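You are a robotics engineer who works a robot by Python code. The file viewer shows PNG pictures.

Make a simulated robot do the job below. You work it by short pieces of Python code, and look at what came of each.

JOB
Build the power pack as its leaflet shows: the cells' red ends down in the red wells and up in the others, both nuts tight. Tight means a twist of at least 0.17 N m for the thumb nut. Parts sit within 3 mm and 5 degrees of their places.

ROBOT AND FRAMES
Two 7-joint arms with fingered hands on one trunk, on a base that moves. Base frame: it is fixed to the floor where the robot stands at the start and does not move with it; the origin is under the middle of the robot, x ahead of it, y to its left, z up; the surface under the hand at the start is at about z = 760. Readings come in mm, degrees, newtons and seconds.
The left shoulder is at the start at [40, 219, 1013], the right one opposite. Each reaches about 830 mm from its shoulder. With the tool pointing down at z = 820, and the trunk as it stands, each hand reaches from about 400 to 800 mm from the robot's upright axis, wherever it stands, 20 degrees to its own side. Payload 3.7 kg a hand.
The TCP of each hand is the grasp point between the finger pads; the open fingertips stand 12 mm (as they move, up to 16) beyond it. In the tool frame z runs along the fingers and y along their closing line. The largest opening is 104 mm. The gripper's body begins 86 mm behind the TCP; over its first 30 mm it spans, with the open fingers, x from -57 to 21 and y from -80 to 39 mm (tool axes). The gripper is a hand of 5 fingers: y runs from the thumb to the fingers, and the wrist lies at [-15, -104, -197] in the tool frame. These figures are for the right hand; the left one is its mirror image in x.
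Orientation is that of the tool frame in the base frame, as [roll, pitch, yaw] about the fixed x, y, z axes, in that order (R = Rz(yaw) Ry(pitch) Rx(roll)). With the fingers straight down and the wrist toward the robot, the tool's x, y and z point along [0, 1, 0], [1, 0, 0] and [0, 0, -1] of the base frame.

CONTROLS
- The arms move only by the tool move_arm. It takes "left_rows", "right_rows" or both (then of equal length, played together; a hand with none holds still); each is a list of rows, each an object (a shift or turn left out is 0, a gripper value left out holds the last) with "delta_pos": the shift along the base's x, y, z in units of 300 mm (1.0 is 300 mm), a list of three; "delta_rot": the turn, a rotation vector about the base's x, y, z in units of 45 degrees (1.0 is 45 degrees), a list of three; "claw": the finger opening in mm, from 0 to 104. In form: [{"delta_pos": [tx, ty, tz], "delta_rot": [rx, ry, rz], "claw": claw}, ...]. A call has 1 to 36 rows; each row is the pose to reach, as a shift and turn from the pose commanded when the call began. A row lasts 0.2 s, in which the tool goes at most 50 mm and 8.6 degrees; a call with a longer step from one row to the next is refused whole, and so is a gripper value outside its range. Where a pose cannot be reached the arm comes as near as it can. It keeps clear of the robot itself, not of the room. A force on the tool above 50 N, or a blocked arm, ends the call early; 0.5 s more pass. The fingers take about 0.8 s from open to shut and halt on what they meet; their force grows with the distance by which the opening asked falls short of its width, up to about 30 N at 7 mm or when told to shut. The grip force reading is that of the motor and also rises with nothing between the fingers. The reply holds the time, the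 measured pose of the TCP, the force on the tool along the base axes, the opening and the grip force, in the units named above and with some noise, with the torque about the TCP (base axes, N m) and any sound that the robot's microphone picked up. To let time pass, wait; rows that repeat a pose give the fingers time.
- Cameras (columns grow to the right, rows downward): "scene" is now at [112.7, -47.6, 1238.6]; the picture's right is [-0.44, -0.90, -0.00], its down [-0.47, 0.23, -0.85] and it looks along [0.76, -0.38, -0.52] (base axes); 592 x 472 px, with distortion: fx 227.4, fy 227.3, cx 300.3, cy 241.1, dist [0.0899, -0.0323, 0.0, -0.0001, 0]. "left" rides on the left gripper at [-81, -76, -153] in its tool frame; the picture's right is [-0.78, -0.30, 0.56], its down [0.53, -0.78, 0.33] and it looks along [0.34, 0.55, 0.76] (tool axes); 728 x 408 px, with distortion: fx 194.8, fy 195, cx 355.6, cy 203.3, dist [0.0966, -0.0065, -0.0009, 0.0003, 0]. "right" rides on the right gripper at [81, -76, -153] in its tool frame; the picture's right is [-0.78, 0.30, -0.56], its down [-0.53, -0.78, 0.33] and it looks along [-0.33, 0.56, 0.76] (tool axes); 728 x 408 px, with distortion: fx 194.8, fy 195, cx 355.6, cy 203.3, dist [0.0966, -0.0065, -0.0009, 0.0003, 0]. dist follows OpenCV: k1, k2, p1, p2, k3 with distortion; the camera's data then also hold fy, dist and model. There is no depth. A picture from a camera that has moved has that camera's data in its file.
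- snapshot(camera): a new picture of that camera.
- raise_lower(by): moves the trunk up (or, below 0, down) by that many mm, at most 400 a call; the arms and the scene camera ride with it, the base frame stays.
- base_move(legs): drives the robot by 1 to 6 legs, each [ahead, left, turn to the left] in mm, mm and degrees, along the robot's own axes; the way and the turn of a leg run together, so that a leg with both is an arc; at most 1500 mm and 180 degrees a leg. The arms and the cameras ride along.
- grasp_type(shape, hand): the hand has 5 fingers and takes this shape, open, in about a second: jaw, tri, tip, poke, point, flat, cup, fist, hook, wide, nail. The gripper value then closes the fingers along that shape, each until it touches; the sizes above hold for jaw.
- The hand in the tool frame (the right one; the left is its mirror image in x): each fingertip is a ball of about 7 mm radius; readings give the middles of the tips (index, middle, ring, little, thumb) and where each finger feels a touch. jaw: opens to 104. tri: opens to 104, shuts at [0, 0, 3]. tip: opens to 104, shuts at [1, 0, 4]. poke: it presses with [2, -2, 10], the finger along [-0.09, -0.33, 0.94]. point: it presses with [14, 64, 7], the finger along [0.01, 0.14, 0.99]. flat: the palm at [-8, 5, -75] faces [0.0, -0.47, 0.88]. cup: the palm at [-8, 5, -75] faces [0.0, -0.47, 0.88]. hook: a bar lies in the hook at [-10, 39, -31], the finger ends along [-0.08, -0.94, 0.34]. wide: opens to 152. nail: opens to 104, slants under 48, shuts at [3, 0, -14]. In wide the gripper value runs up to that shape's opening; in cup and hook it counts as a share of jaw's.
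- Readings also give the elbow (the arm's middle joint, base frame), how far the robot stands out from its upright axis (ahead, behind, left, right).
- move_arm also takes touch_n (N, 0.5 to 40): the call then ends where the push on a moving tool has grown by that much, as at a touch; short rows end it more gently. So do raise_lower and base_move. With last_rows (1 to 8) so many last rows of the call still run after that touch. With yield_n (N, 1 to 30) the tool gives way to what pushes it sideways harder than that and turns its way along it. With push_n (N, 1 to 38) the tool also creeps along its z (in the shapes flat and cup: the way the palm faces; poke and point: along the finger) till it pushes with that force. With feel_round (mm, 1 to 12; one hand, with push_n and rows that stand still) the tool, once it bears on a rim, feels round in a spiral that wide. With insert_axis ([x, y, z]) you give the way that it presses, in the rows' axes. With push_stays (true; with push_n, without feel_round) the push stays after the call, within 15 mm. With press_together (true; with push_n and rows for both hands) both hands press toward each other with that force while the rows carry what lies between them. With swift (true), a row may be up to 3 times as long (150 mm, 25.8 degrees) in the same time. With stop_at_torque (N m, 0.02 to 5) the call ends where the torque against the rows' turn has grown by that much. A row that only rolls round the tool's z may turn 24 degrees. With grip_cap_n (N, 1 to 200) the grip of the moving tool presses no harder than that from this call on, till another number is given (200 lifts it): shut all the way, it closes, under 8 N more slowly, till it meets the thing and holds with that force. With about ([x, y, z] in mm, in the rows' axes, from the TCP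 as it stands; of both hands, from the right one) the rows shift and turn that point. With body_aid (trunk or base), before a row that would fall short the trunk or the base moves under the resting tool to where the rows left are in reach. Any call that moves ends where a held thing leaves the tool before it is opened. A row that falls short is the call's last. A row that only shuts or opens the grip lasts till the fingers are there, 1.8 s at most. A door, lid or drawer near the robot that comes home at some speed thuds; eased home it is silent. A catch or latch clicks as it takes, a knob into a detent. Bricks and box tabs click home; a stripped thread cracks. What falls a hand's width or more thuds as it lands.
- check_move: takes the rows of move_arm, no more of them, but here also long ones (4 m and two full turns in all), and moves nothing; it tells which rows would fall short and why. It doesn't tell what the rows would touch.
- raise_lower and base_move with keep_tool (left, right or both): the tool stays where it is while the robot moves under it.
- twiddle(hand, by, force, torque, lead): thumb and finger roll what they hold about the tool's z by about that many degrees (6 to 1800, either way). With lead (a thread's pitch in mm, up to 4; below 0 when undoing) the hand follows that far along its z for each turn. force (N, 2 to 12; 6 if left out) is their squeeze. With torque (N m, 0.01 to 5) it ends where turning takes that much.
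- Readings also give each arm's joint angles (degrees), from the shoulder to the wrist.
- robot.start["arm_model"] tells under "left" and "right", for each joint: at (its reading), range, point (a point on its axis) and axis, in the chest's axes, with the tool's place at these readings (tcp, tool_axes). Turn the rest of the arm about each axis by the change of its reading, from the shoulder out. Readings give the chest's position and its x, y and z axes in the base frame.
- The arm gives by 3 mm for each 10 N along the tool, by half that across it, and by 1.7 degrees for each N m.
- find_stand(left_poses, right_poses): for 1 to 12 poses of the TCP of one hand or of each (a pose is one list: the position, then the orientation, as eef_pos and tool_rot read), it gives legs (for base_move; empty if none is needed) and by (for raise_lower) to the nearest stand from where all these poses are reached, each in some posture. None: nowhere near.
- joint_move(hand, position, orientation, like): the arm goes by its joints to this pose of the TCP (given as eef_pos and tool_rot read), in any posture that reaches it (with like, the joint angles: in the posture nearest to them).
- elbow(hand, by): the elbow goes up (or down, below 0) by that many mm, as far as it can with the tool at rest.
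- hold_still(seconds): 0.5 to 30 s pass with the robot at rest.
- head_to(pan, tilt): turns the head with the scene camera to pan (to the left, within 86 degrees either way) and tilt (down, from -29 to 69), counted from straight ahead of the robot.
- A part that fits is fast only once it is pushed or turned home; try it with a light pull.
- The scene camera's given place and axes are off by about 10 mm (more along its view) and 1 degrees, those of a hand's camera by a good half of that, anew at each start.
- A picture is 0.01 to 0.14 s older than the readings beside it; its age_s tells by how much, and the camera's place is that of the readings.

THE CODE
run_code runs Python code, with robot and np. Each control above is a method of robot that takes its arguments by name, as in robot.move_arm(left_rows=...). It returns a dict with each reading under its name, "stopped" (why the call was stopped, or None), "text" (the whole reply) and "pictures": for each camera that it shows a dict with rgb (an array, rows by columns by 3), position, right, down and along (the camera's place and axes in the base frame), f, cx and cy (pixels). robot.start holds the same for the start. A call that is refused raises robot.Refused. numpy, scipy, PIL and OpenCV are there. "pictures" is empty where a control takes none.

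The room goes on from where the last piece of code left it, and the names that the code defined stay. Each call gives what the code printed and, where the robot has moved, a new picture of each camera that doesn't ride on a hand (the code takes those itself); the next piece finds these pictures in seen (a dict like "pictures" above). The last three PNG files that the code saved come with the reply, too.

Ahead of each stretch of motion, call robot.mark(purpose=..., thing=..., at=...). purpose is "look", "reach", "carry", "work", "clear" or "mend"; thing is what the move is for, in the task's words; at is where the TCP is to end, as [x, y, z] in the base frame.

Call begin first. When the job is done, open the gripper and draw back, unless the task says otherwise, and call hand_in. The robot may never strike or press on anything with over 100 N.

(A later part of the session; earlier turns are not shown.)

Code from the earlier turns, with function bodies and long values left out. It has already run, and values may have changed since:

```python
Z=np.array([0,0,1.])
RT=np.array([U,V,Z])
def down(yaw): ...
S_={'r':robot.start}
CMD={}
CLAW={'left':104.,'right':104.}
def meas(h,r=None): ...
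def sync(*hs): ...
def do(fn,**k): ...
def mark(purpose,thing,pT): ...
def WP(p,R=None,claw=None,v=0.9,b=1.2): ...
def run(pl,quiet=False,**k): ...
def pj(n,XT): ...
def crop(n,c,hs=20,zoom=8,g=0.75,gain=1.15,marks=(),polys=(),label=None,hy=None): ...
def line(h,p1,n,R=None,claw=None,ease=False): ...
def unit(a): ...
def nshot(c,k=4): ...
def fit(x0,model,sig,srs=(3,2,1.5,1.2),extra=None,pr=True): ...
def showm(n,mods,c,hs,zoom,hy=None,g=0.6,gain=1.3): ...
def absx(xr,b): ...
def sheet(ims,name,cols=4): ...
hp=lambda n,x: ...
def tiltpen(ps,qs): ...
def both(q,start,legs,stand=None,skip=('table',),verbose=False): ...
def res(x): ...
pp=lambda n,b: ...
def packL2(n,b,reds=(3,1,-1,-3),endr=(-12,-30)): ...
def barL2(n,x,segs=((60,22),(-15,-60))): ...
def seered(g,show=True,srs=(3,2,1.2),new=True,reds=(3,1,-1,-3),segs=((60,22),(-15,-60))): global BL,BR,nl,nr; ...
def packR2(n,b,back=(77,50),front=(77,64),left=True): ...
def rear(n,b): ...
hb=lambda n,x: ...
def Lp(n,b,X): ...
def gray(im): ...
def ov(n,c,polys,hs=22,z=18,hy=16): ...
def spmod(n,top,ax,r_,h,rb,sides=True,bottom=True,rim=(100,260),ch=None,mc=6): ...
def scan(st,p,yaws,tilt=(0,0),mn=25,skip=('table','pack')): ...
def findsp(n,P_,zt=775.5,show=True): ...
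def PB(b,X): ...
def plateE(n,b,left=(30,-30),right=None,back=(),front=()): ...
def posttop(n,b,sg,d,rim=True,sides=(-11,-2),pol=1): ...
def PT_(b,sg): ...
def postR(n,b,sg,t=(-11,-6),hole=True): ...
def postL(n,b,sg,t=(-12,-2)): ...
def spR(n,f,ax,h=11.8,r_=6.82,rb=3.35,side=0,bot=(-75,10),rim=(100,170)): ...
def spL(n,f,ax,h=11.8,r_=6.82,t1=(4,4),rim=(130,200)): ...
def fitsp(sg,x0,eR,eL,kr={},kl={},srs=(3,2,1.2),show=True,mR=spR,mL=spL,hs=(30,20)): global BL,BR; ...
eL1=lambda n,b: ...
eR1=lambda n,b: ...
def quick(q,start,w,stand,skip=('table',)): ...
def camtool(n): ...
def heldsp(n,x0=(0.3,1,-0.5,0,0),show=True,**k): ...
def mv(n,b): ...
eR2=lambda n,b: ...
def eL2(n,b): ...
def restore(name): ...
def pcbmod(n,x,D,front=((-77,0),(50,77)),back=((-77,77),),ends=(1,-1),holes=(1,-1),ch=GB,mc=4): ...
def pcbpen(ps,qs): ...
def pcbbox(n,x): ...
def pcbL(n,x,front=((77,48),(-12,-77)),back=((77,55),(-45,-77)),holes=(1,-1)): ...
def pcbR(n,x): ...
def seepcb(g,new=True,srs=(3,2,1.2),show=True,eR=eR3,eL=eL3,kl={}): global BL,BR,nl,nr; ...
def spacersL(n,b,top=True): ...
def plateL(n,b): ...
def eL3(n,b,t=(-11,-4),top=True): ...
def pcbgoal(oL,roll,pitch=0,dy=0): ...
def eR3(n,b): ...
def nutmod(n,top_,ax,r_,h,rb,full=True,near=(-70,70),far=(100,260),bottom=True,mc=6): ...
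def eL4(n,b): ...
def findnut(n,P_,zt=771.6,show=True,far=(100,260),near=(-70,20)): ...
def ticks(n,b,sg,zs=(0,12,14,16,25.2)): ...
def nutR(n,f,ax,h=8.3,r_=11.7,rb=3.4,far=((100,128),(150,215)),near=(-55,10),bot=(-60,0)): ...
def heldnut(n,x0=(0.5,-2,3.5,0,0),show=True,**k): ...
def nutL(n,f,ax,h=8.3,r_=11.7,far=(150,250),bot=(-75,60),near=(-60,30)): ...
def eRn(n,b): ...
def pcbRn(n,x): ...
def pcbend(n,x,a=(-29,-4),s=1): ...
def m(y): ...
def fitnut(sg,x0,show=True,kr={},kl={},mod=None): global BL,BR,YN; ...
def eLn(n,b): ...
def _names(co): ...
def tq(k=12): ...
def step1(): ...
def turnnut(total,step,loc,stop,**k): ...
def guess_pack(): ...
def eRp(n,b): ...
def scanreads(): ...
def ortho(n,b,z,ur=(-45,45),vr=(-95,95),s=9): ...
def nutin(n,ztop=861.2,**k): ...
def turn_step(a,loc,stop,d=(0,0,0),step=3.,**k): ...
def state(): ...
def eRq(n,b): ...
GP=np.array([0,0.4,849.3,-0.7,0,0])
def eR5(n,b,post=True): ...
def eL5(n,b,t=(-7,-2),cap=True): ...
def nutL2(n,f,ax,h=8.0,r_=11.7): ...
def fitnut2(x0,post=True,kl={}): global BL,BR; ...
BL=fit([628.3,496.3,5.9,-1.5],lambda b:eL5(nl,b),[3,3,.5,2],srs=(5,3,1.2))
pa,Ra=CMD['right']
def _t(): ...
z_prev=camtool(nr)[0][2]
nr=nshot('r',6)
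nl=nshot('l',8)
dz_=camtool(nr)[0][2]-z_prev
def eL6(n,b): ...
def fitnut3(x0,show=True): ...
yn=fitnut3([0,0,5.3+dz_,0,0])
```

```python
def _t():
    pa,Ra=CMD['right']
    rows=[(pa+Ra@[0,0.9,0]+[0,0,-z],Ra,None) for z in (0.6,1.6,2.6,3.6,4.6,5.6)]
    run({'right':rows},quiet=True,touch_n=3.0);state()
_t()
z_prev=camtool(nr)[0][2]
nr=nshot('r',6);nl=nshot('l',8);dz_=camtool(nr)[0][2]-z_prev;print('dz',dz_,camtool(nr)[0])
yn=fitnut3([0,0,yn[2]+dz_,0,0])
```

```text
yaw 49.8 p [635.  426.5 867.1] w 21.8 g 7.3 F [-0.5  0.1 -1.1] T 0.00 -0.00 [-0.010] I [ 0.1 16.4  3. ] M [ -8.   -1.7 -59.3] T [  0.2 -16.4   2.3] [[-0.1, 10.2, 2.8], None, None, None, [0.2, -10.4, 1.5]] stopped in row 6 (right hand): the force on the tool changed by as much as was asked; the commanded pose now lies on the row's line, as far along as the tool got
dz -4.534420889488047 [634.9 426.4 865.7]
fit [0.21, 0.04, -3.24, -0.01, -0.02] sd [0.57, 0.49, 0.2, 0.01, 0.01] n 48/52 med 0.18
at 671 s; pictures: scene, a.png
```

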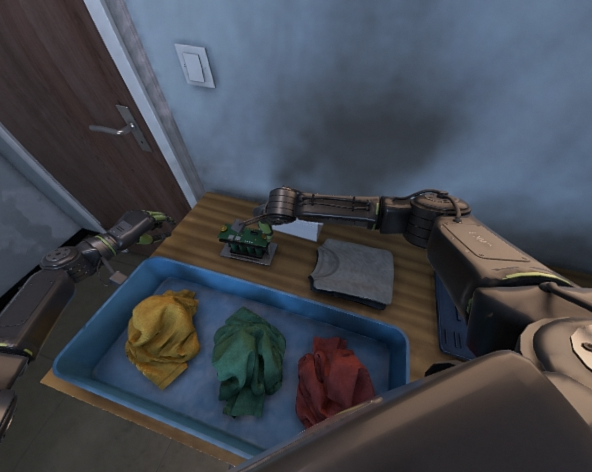

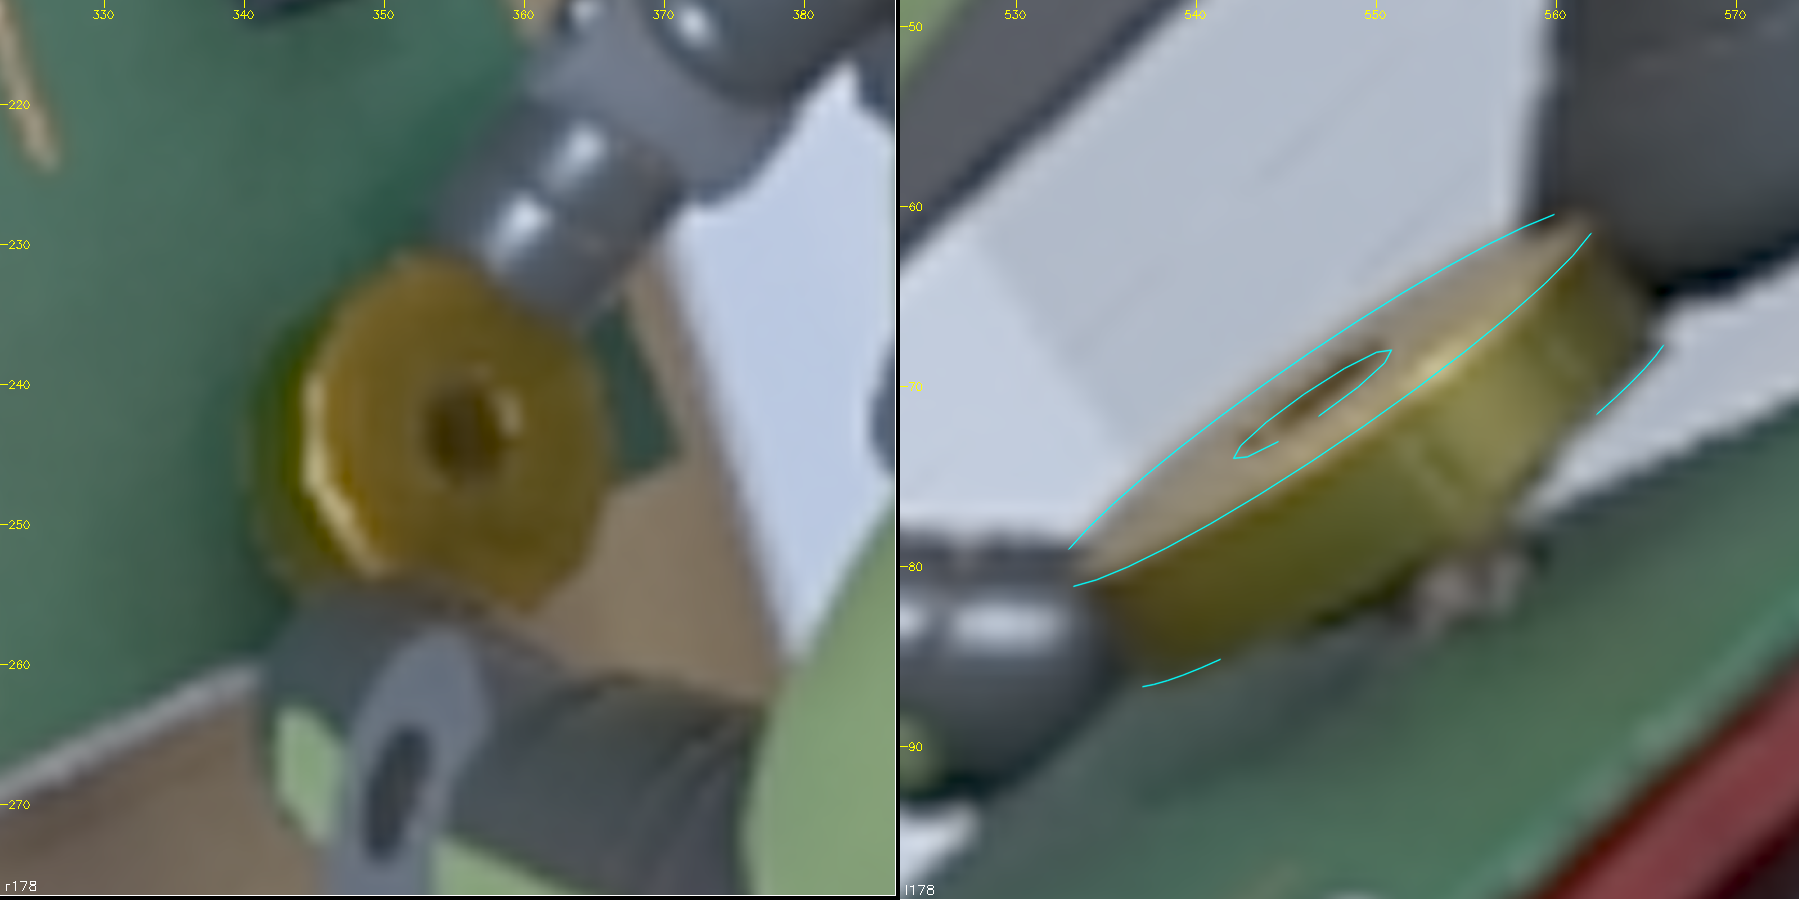

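```python
mark('work','right thumb nut',CMD['right'][0]+[0,0,-4])
r=do('twiddle',hand='right',by=1080,force=7,torque=0.07,lead=1.0)
print(r['stopped'],[l for l in r['text'].split('\n') if not l.startswith(('left','right','chest','trunk','robot','stands','head'))])
sync('right');state()
nr=nshot('r',6);nl=nshot('l',8);print(camtool(nr)[0])
BL=fit(BL,lambda b:eL6(nl,b),[2,2,.5,2],srs=(3,2,1.2))
yn=fitnut3([0,0,-6,0,0])
```

```text
None ['time_s: 718.8', 'fingers rolled: 1079.0', 'strokes: 24']
yaw 49.8 p [635.2 427.1 861.5] w 28.2 g 0.1 F [ 0.1  1.  -0.5] T 0.02 -0.00 [-0.020] I [ 5.9 18.7  5. ] M [ -7.9  -3.1 -51.5] T [ -6.4 -20.6   2.4] None 
[633.7 426.  863.5]
fit [626.96, 495.88, 5.91, -1.5] sd [0.6, 0.28, 0.19, 0.24] n 115/158 med 0.16
fit [0.31, 0.21, -7.02, -0.0, 0.0] sd [0.57, 0.49, 0.22, 0.01, 0.02] n 44/52 med 0.16
at 719 s; pictures: scene, a.png
```

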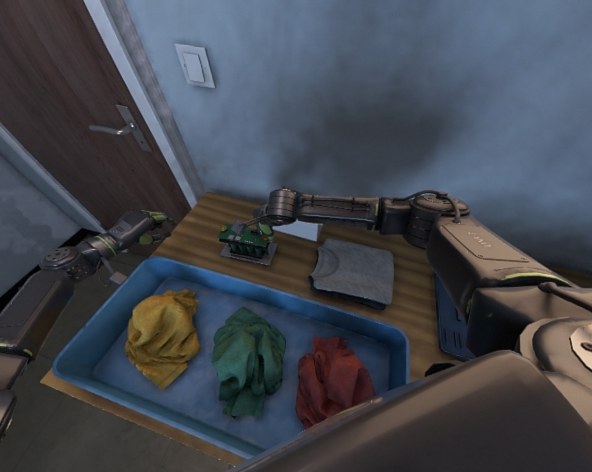

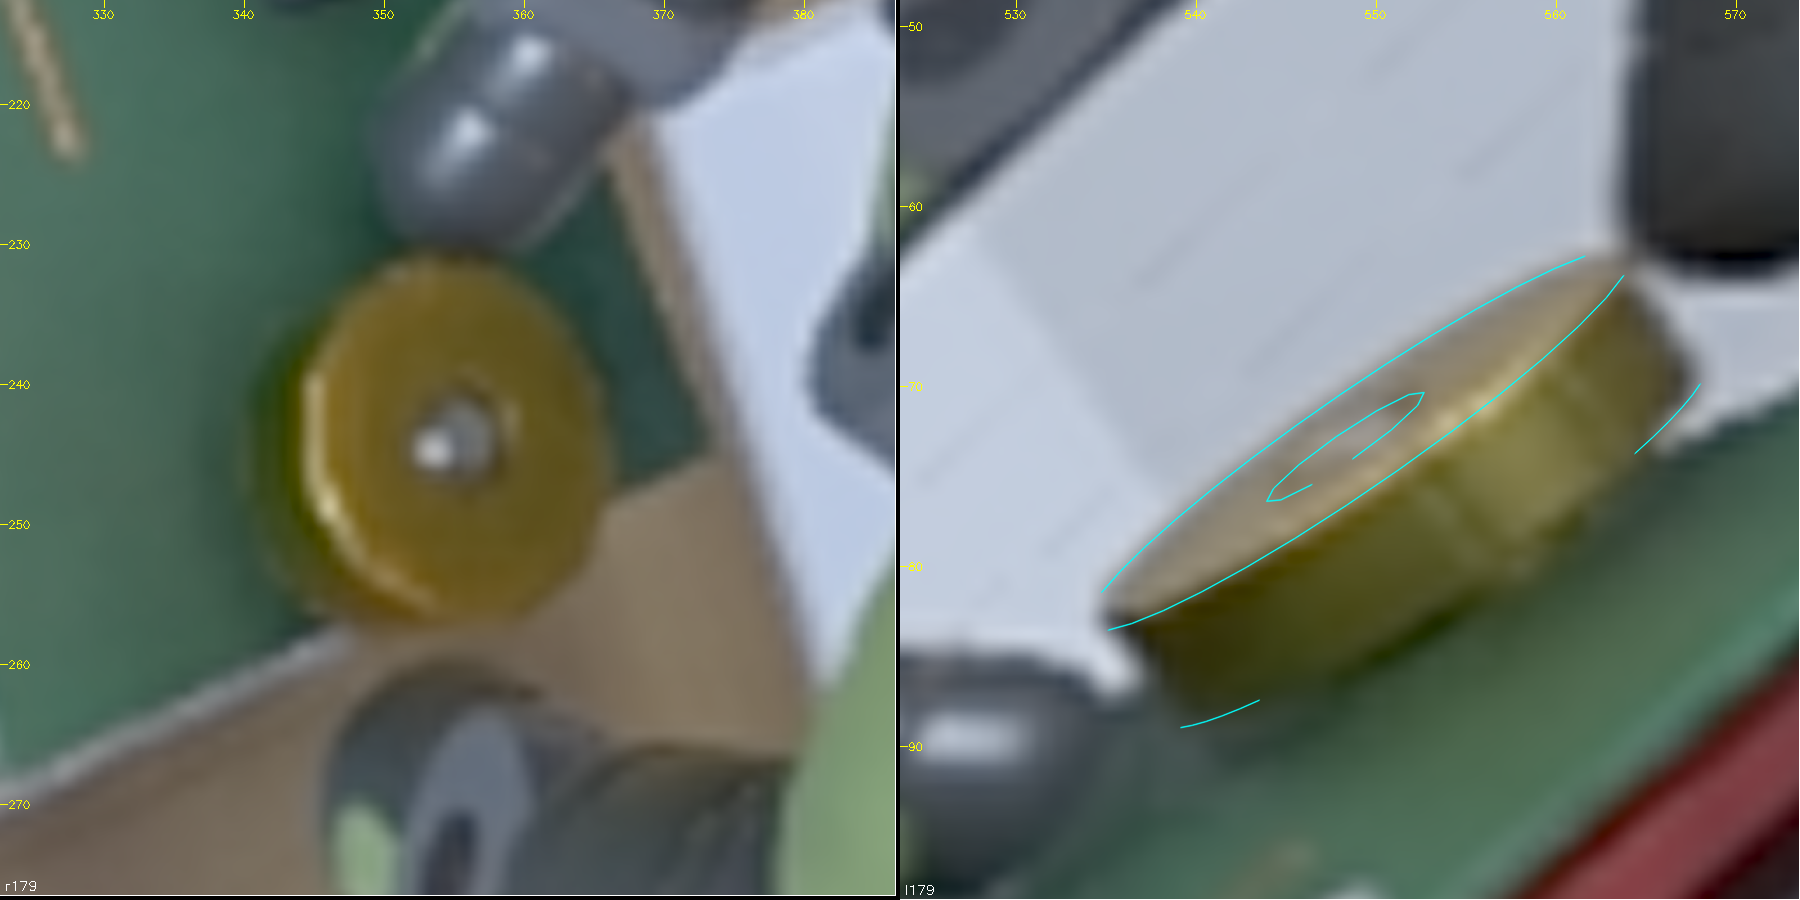

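```python
r=do('twiddle',hand='right',by=540,force=7,torque=0.07,lead=0.2)
print(r['stopped'],[l for l in r['text'].split('\n') if not l.startswith(('left','right','chest','trunk','robot','stands','head'))])
sync('right');state()
nr=nshot('r',6);nl=nshot('l',8);print(camtool(nr)[0])
BL=fit(BL,lambda b:eL6(nl,b),[2,2,.5,2],srs=(3,2,1.2))
yn=fitnut3([0,0,-7.5,0,0])
```

```text
the twist at the wrist rose to the torque asked for ['time_s: 728.0', 'fingers rolled: 128.0', 'strokes: 3', 'stopped: the twist at the wrist rose to the torque asked for']
yaw 49.8 p [635.3 427.3 861.8] w 26.5 g 0.0 F [-0.1  0.9  0.6] T 0.01 0.03 [0.010] I [-0.9 21.3  4.5] M [ -7.9  -3.1 -51.5] T [ -0.4 -20.9   2.2] None the twist at the wrist rose to the torque asked for
[633.6 426.2 863.7]
fit [626.57, 495.6, 5.43, -1.57] sd [0.6, 0.28, 0.19, 0.24] n 113/158 med 0.17
fit [0.19, 0.03, -7.22, -0.01, -0.0] sd [0.57, 0.49, 0.21, 0.01, 0.01] n 47/52 med 0.23
at 728 s; pictures: scene, a.png
```

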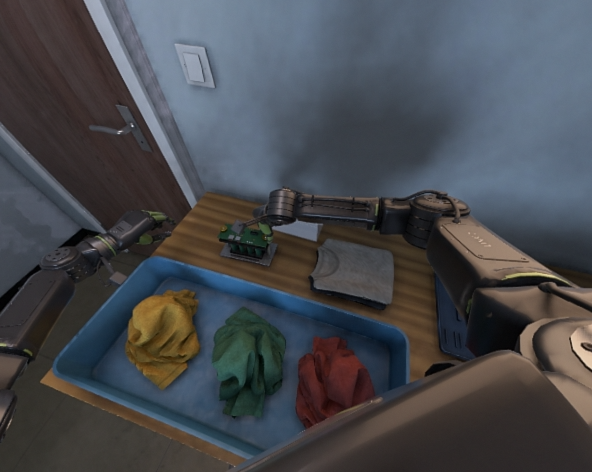

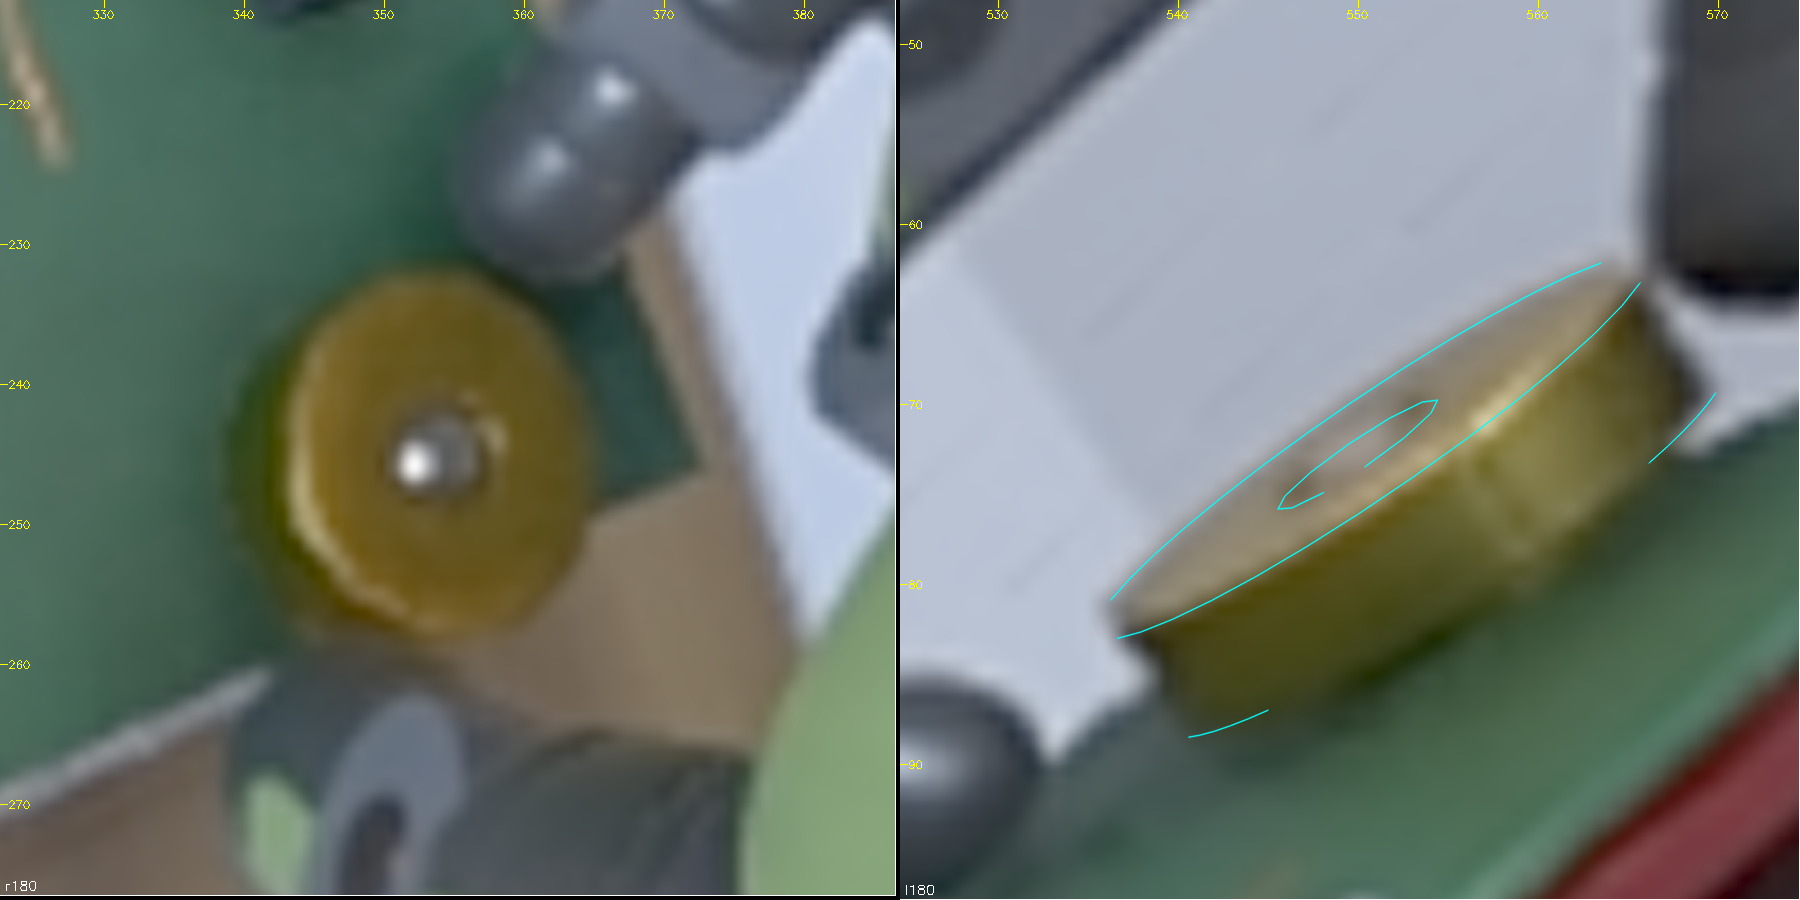

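```python
xn=nutin(nr,ztop=861.6,far=((100,250),),near=(-60,40),bot=None)
def _t():
    global NR_
    pa,Ra=CMD['right'];NR_=pa+Ra@xn   # nut top in the commanded frame
    Rg=down(45);q=np.array(S_['r']['right_joint angles'])
    both(q,CMD['right'],[('turn',[WP(pa,down(45)),WP(pa,down(10)),WP(pa,down(-20))])],skip=('table','pack'))
    mark('reach','right thumb nut',pa)
    run({'right':[(pa+[0,0,7],down(48),28),(pa+[0,0,16],Rg,32)]},quiet=True)
    do('grasp_type',shape='tri',hand='right');CLAW['right']=104.
    g=NR_-Rg@[1.6,0.3,xn[2]+0.2]
    run({'right':[(g+[0,0,16],Rg,75),(g+[0,0,15],Rg,48),(g+[0,0,14],Rg,31),(g+[0,0,13],Rg,31),(g+[0,0,9],Rg,31)]},quiet=True);state()
_t()
nr=nshot('r',6)
xn=nutin(nr,ztop=861.6,far=((100,250),),near=(-60,40),bot=None)
sheet([crop(nr,(350,235),45,10,g=.6,gain=1.1)],'a.png',1)
```

```text
fit [2.29, -1.79, 2.55, 0.02, 0.0] sd [0.53, 0.53, 0.96, 0.03, 0.03] n 20/28 med 0.12
nut in tool [ 2.5 -2.   2.1] world [630.4 426.3 861.6] tcp [633.6 426.2 863.7]
turn     sim right 12 rows: clr 92 cover15 @0 lim 9@11 err 0.1 dq 7 end [59, 9, -71, 70, 23, -106, 111] phi 62
turn     sim right 12 rows: clr 92 cover15 @0 lim 2@11 err 0.1 dq 7 end [59, 9, -71, 70, 23, -106, 111] phi 62
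yaw 45.1 p [632.8 425.2 872.6] w 32.4 g 0.1 F [-0.3 -0.4 -0.4] T -0.00 -0.00 [-0.010] I [ 9.3 21.3  3.7] M [-8.8 22.5  3.2] T [  0.4 -22.4   3.4] None 
fit [2.71, 0.67, 10.58, 0.04, -0.01] sd [0.5, 0.5, 0.96, 0.04, 0.03] n 24/28 med 0.17
nut in tool [ 2.9  0.5 10.2] world [630.8 427.8 861.6] tcp [632.5 425.5 871.8]
at 731 s; pictures: scene, a.png
```

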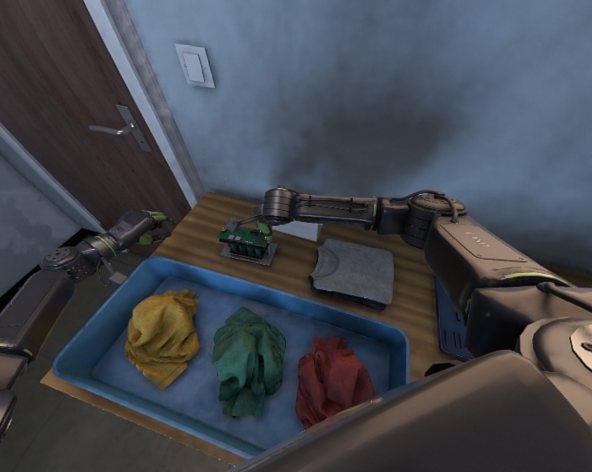

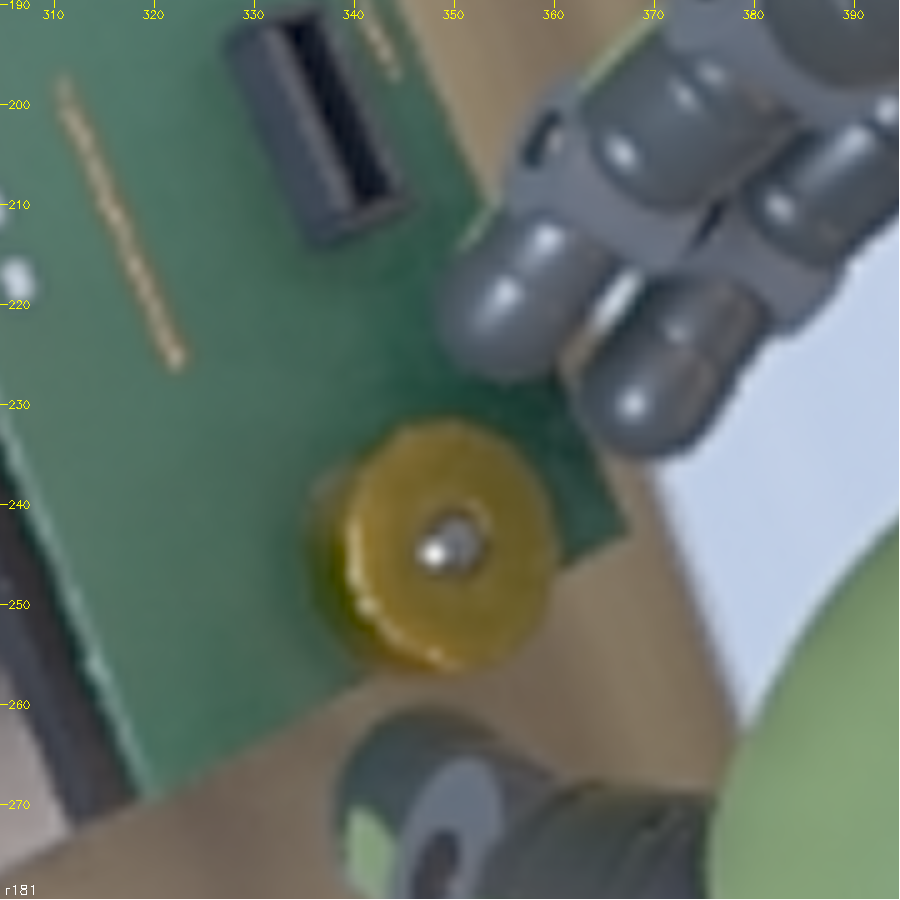

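```python
def _t():
    pa,Ra=CMD['right'];g=pa+Ra@[2.5,0.5,8.8]
    r=run({'right':[(g+[0,0,5],Ra,None),(g+[0,0,1.2],Ra,None),(g,Ra,None)]},quiet=True,touch_n=3);state()
_t()
nr=nshot('r',6)
xn=nutin(nr,ztop=861.6,far=((170,250),),near=(-60,40),bot=None)
if abs(xn[0]-0.5)<1.6 and abs(xn[1])<1.6 and xn[2]<3:
    mark('work','right thumb nut',CMD['right'][0])
    pa,Ra=CMD['right'];run({'right':[(pa,Ra,0)]*3},quiet=True,grip_cap_n=18);state()
    nr=nshot('r',6);xn=nutin(nr,ztop=861.6,far=((170,250),),near=(-60,40),bot=None)
nl=nshot('l',6)
sheet([crop(nr,(355,245),32,14,g=.6,gain=1.1),crop(nl,pj(nl,PT_(BL,-1))[0],25,18,g=.6,gain=1.1)],'a.png',2)
```

```text
yaw 45.1 p [630.8 427.1 864.5] w 30.2 g 0.1 F [-0.4  0.6 -0.3] T -0.01 -0.00 [-0.010] I [ 9.1 23.3  4.3] M [-9.2 21.7  4.1] T [  0.4 -22.4   3.4] None 
fit [0.16, 0.32, 3.13, 0.02, -0.01] sd [0.53, 0.52, 0.96, 0.03, 0.03] n 23/28 med 0.14
nut in tool [0.2 0.3 3. ] world [631.1 427.5 861.6] tcp [631.  427.2 864.6]
at 732 s; pictures: scene, a.png
```

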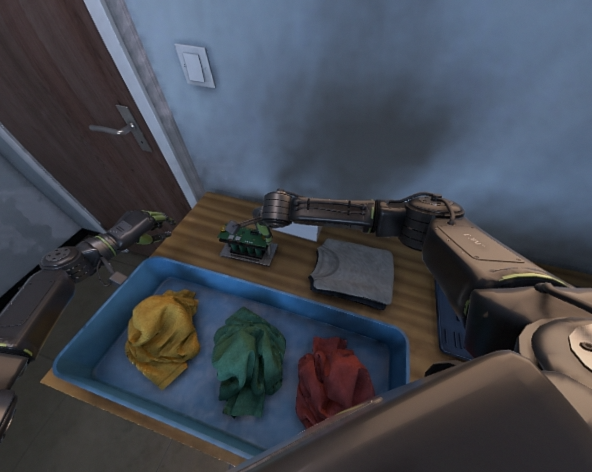

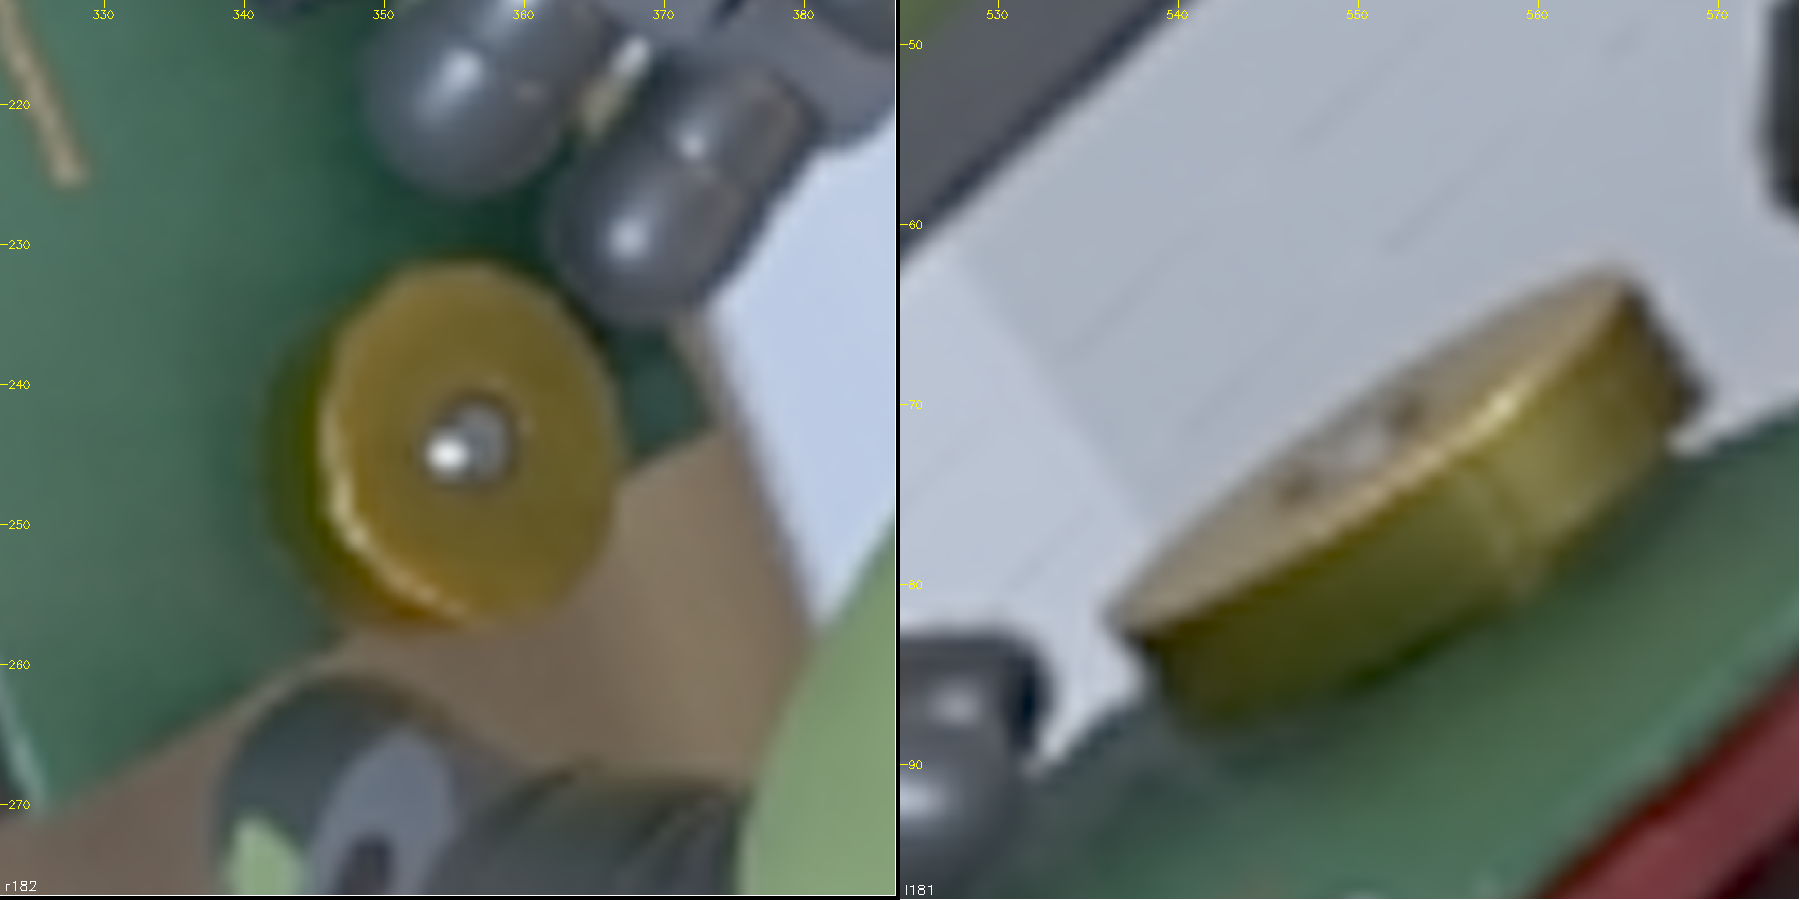

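```python
def _t():
    mark('work','right thumb nut',CMD['right'][0]-[0,0,2])
    pa,Ra=CMD['right'];g=pa+Ra@[0,0,1.9]
    run({'right':[(g,Ra,None),(g,Ra,0),(g,Ra,0),(g,Ra,0)]},quiet=True,grip_cap_n=18);F,T=state()
    if np.linalg.norm(F[:2])<5.5 and S_['r']['right_grasp_force']>14:
        r=turn_step(12,(0.3,1.6,0),0.2,step=2.4)
_t()
nr=nshot('r',6);nl=nshot('l',6)
xn=nutin(nr,ztop=861.6,far=((170,250),),near=(-60,40),bot=None)
BL=fit(BL,lambda b:eL6(nl,b),[2,2,.5,2],srs=(3,2,1.2))
sheet([crop(nr,(355,245),32,14,g=.6,gain=1.1),crop(nl,pj(nl,PT_(BL,-1))[0],25,18,g=.6,gain=1.1)],'a.png',2)
```

```text
yaw 45.1 p [632.2 427.  862.2] w 5.7 g 18.1 F [-0.4 -2.1 -0.7] T -0.08 0.05 [-0.010] I [9.8 8.7 4.6] M [-9.5  9.   4. ] T [  0.4 -11.9   3.1] [[7.3, 9.2, 6.5], [-7.3, 8.6, 5.2], None, None, [0.1, -10.1, 2.9]] 
yaw 33.3 p [629.5 426.9 861.5] w 5.7 g 18.0 F [ 1.1  0.3 -0.5] T -0.03 0.02 [-0.080] I [9.8 8.7 4.6] M [-9.7  9.3  4.2] T [ -2.2 -10.9   1.6] [[6.7, 7.8, 5.2], [-8.5, 7.9, 4.0], None, None, [-1.8, -10.3, 2.2]] 
fit [-0.44, -1.31, 1.93, 0.16, -0.15] sd [0.67, 0.74, 0.97, 0.06, 0.05] n 11/28 med 0.12
nut in tool [-0.3 -1.4  1.7] world [629.4 426.7 861.6] tcp [630.4 427.7 863.3]
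fit [626.18, 495.56, 5.47, -1.66] sd [0.63, 0.29, 0.19, 0.26] n 111/158 med 0.16
at 735 s; pictures: scene, a.png
```

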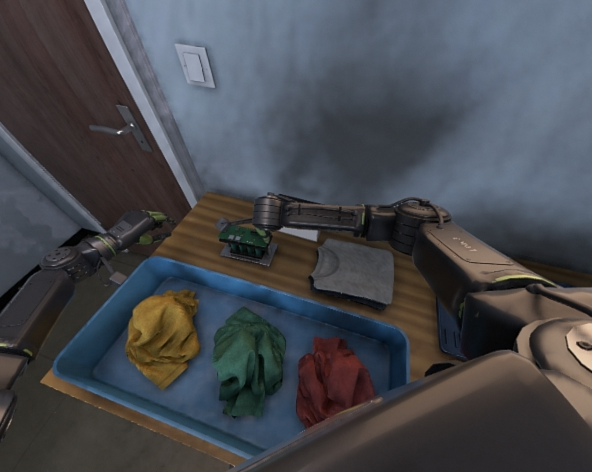

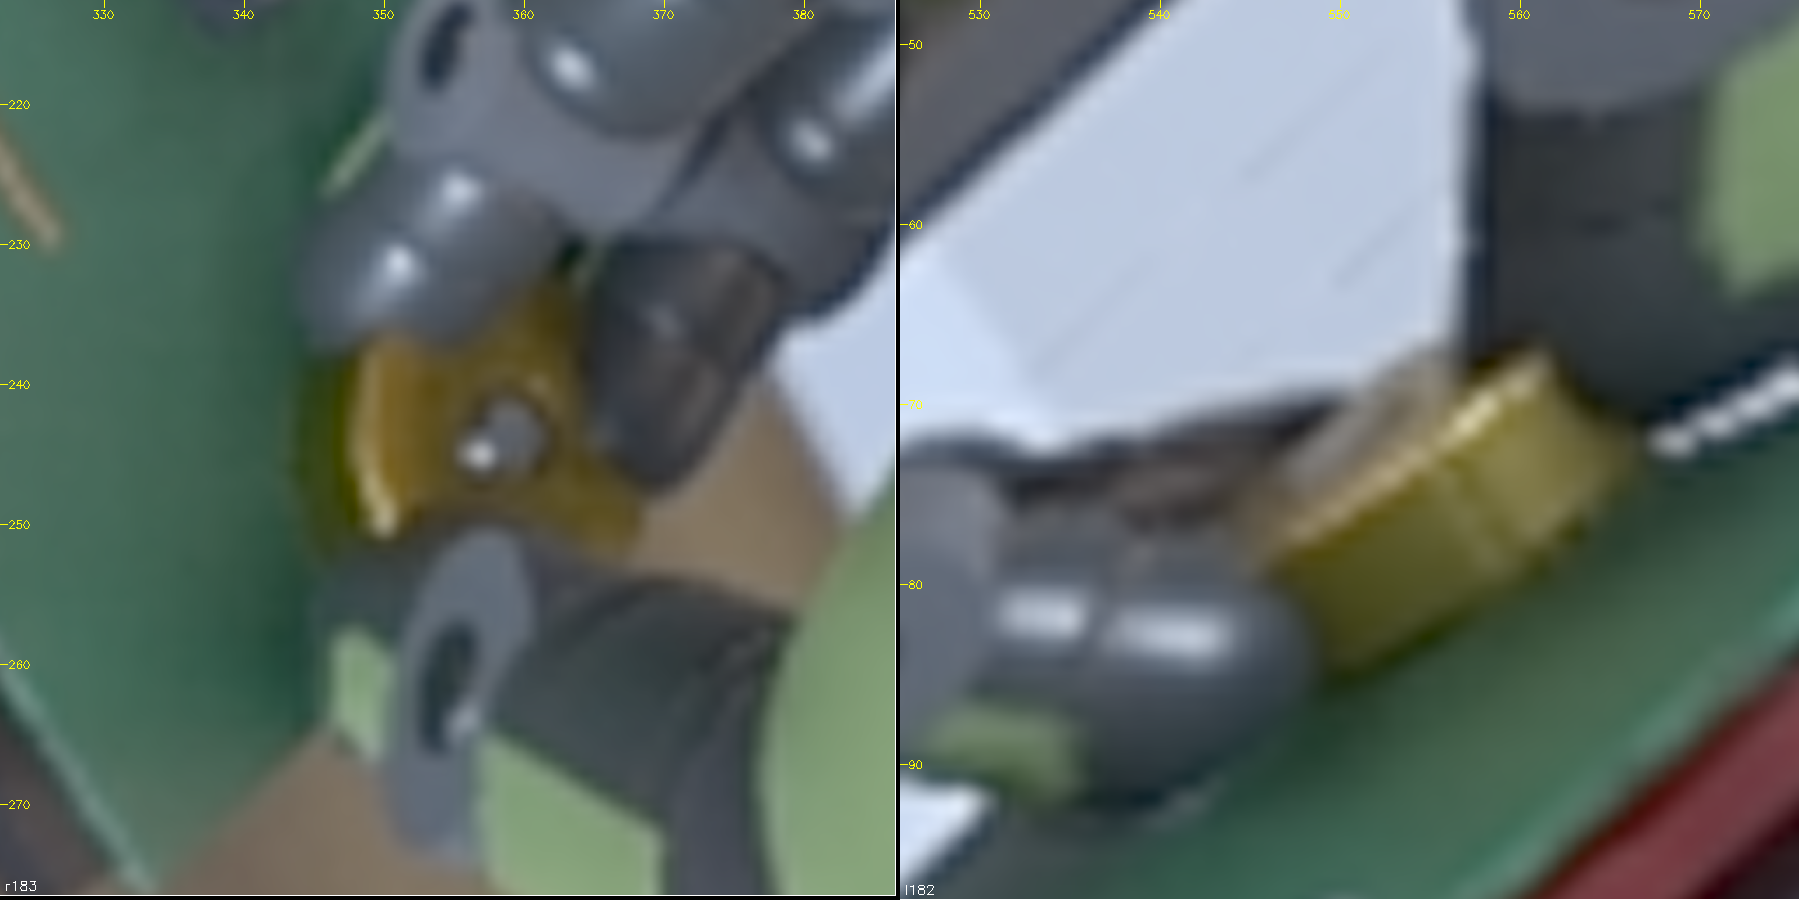

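```python
def _t():
    Tz=0.08
    for i in range(3):
        r=turn_step(12,(-0.5,0,0),max(0.06,0.23-Tz),step=2.4)
        R_=meas('right')[1];Tz=-(R_.T@RT@np.array(r['right_ft_torque']))[2];F=R_.T@RT@np.array(r['right_force'])
        if r['stopped'] or Tz>0.21 or abs(r['right_fingertips'][4][0])>4.5 or np.linalg.norm(F[:2])>4.5: break
_t()
nr=nshot('r',6);nl=nshot('l',6)
BL=fit(BL,lambda b:eL6(nl,b),[2,2,.5,2],srs=(3,2,1.2))
sheet([crop(nr,(355,245),32,14,g=.6,gain=1.1),crop(nl,pj(nl,PT_(BL,-1))[0],25,18,g=.6,gain=1.1)],'a.png',2)
```

```text
yaw 21.2 p [629.5 428.1 862.4] w 5.7 g 18.1 F [ 2.8  1.9 -0.2] T -0.06 0.01 [-0.110] I [8.3 7.9 3.9] M [-10.3   9.6   3.8] T [ -3.2 -10.3   2.5] [[7.5, 7.2, 4.5], [-10.3, 10.0, 4.1], None, None, [-3.3, -9.2, 2.9]] 
yaw 9.1 p [629.1 427.3 862.2] w 4.5 g 17.9 F [-0.3 -0.4 -2.1] T -0.05 0.02 [-0.060] I [8.3 7.9 3.9] M [-10.5   6.9   3.8] T [-3.1 -9.8  2. ] [[7.9, 7.8, 4.0], [-10.6, 6.7, 3.8], None, None, [-3.2, -9.3, 2.5]] 
yaw -2.7 p [629.  427.6 862.2] w 3.5 g 17.8 F [-1.4 -1.8 -1. ] T -0.06 0.06 [0.010] I [10.1  7.2  3.9] M [-10.5   6.9   3.8] T [-4.9 -8.4  2.4] [[8.5, 7.1, 4.6], [-9.6, 6.4, 3.6], None, None, [-5.6, -7.8, 2.2]] 
fit [626.56, 495.59, 5.54, -1.34] sd [0.65, 0.29, 0.19, 0.26] n 109/158 med 0.17
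at 739 s; pictures: scene, a.png
```

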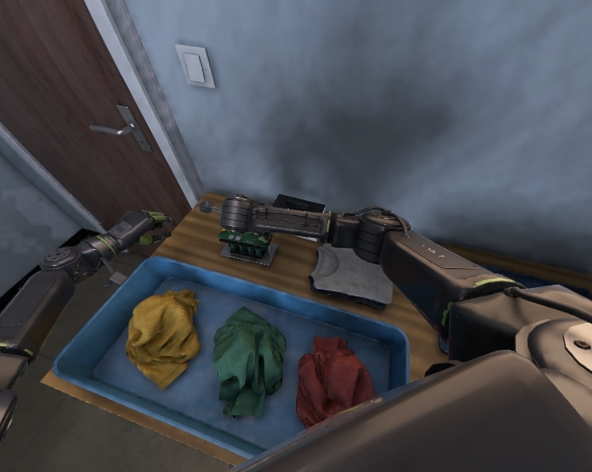

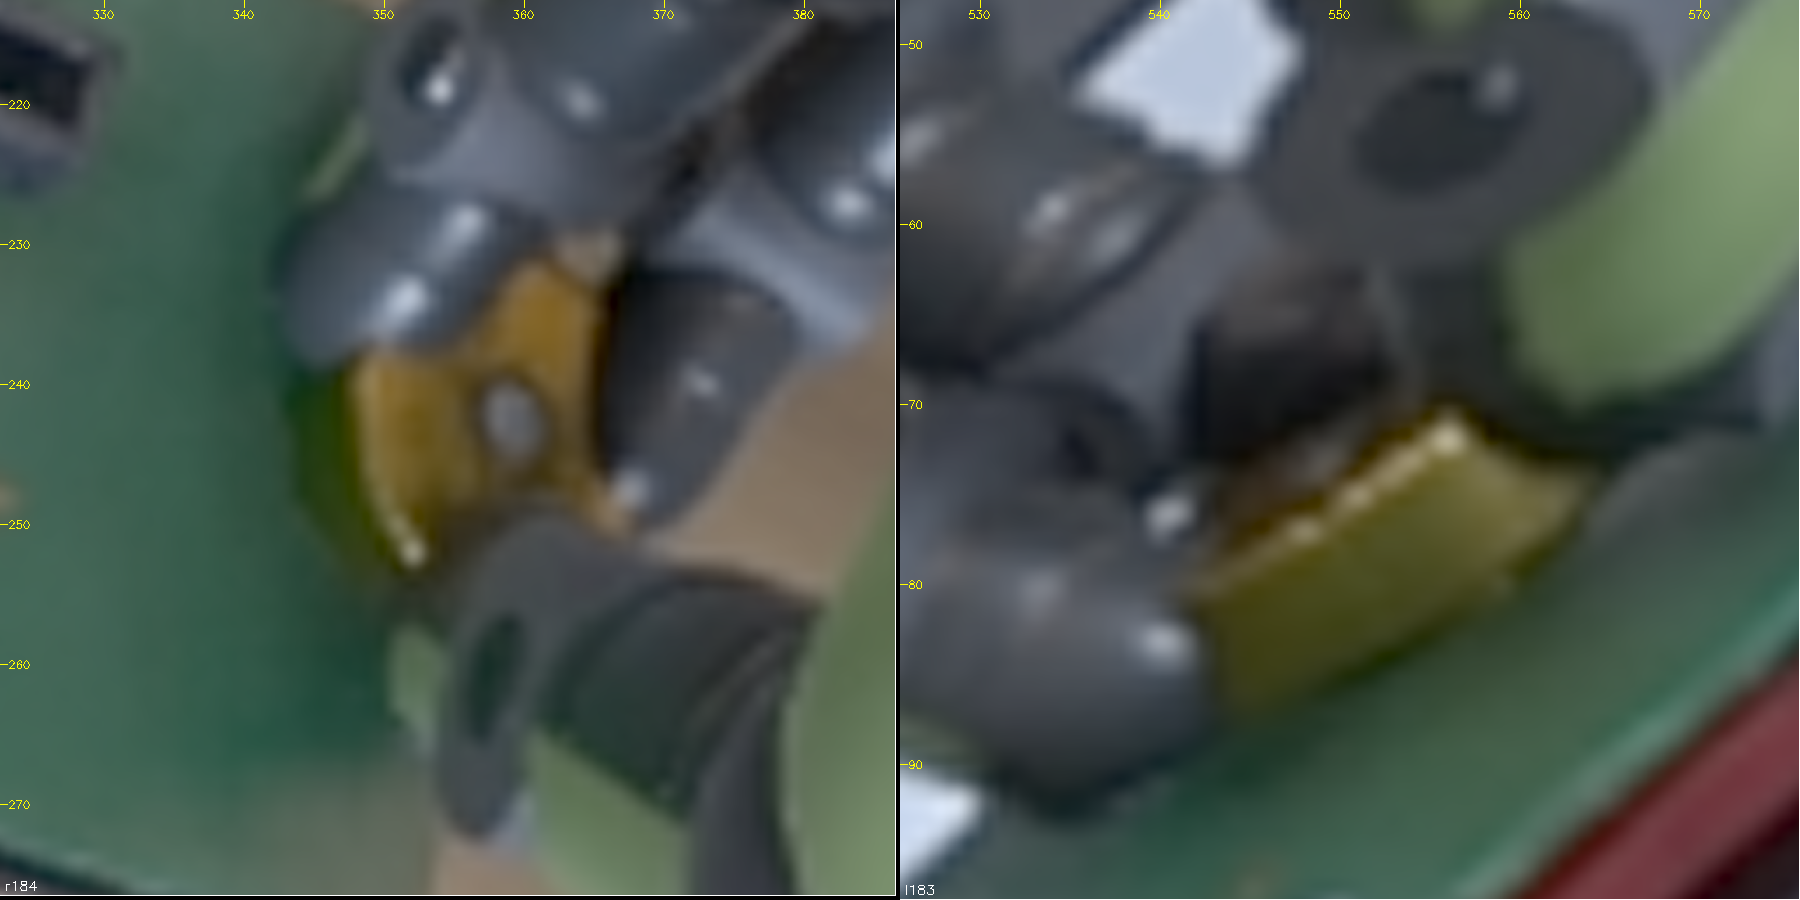

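```python
def _t():
    sync('right');pa,Ra=CMD['right'];mark('work','right thumb nut',pa)
    c=pa+Ra@[-0.5,0,0]
    rows=[(pa,Ra,30),(pa+[0,0,0.5],Ra,30)]
    for y_ in (5,15,25,35,42,45):
        R_=down(y_);rows.append((c-R_@[0.8,0,0]+[0,0,0.5],R_,30))
    run({'right':rows},quiet=True,grip_cap_n=10);state()
_t()
nr=nshot('r',6);nl=nshot('l',8)
xn=nutin(nr,ztop=861.6,far=((170,250),),near=(-60,40),bot=None)
BL=fit(BL,lambda b:eL6(nl,b),[2,2,.5,2],srs=(3,2,1.2));yn=fitnut3([0,0,-7.3,0,0])
c=pj(nl,PT_(BL,-1))[0]
sheet([crop(n_,c,20,22,g=.6,gain=1.2) for n_ in ('l179','l181',nl)]+[crop(n_,(356,245),20,22,g=.6,gain=1.2) for n_ in ('r179','r182',nr)],'b.png',3)
```

```text
yaw 44.8 p [631.9 426.2 863.2] w 32.2 g 0.0 F [ 0.2 -1.1  0.2] T 0.01 0.01 [-0.050] I [ 7.7 22.3  4.6] M [-8.9 22.4  4.4] T [ -0.1 -22.8   2.9] None 
fit [-0.64, 2.05, 0.87, 0.02, 0.0] sd [0.54, 0.54, 0.96, 0.03, 0.03] n 22/28 med 0.1
nut in tool [-0.7  2.1  0.9] world [632.8 427.2 861.6] tcp [630.9 426.2 862.5]
fit [627.78, 494.75, 6.04, -2.12] sd [0.64, 0.28, 0.2, 0.26] n 111/158 med 0.17
fit [0.42, 0.34, -7.19, -0.0, 0.0] sd [0.57, 0.48, 0.21, 0.01, 0.02] n 46/52 med 0.14
at 742 s; pictures: scene, a.png, b.png
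```

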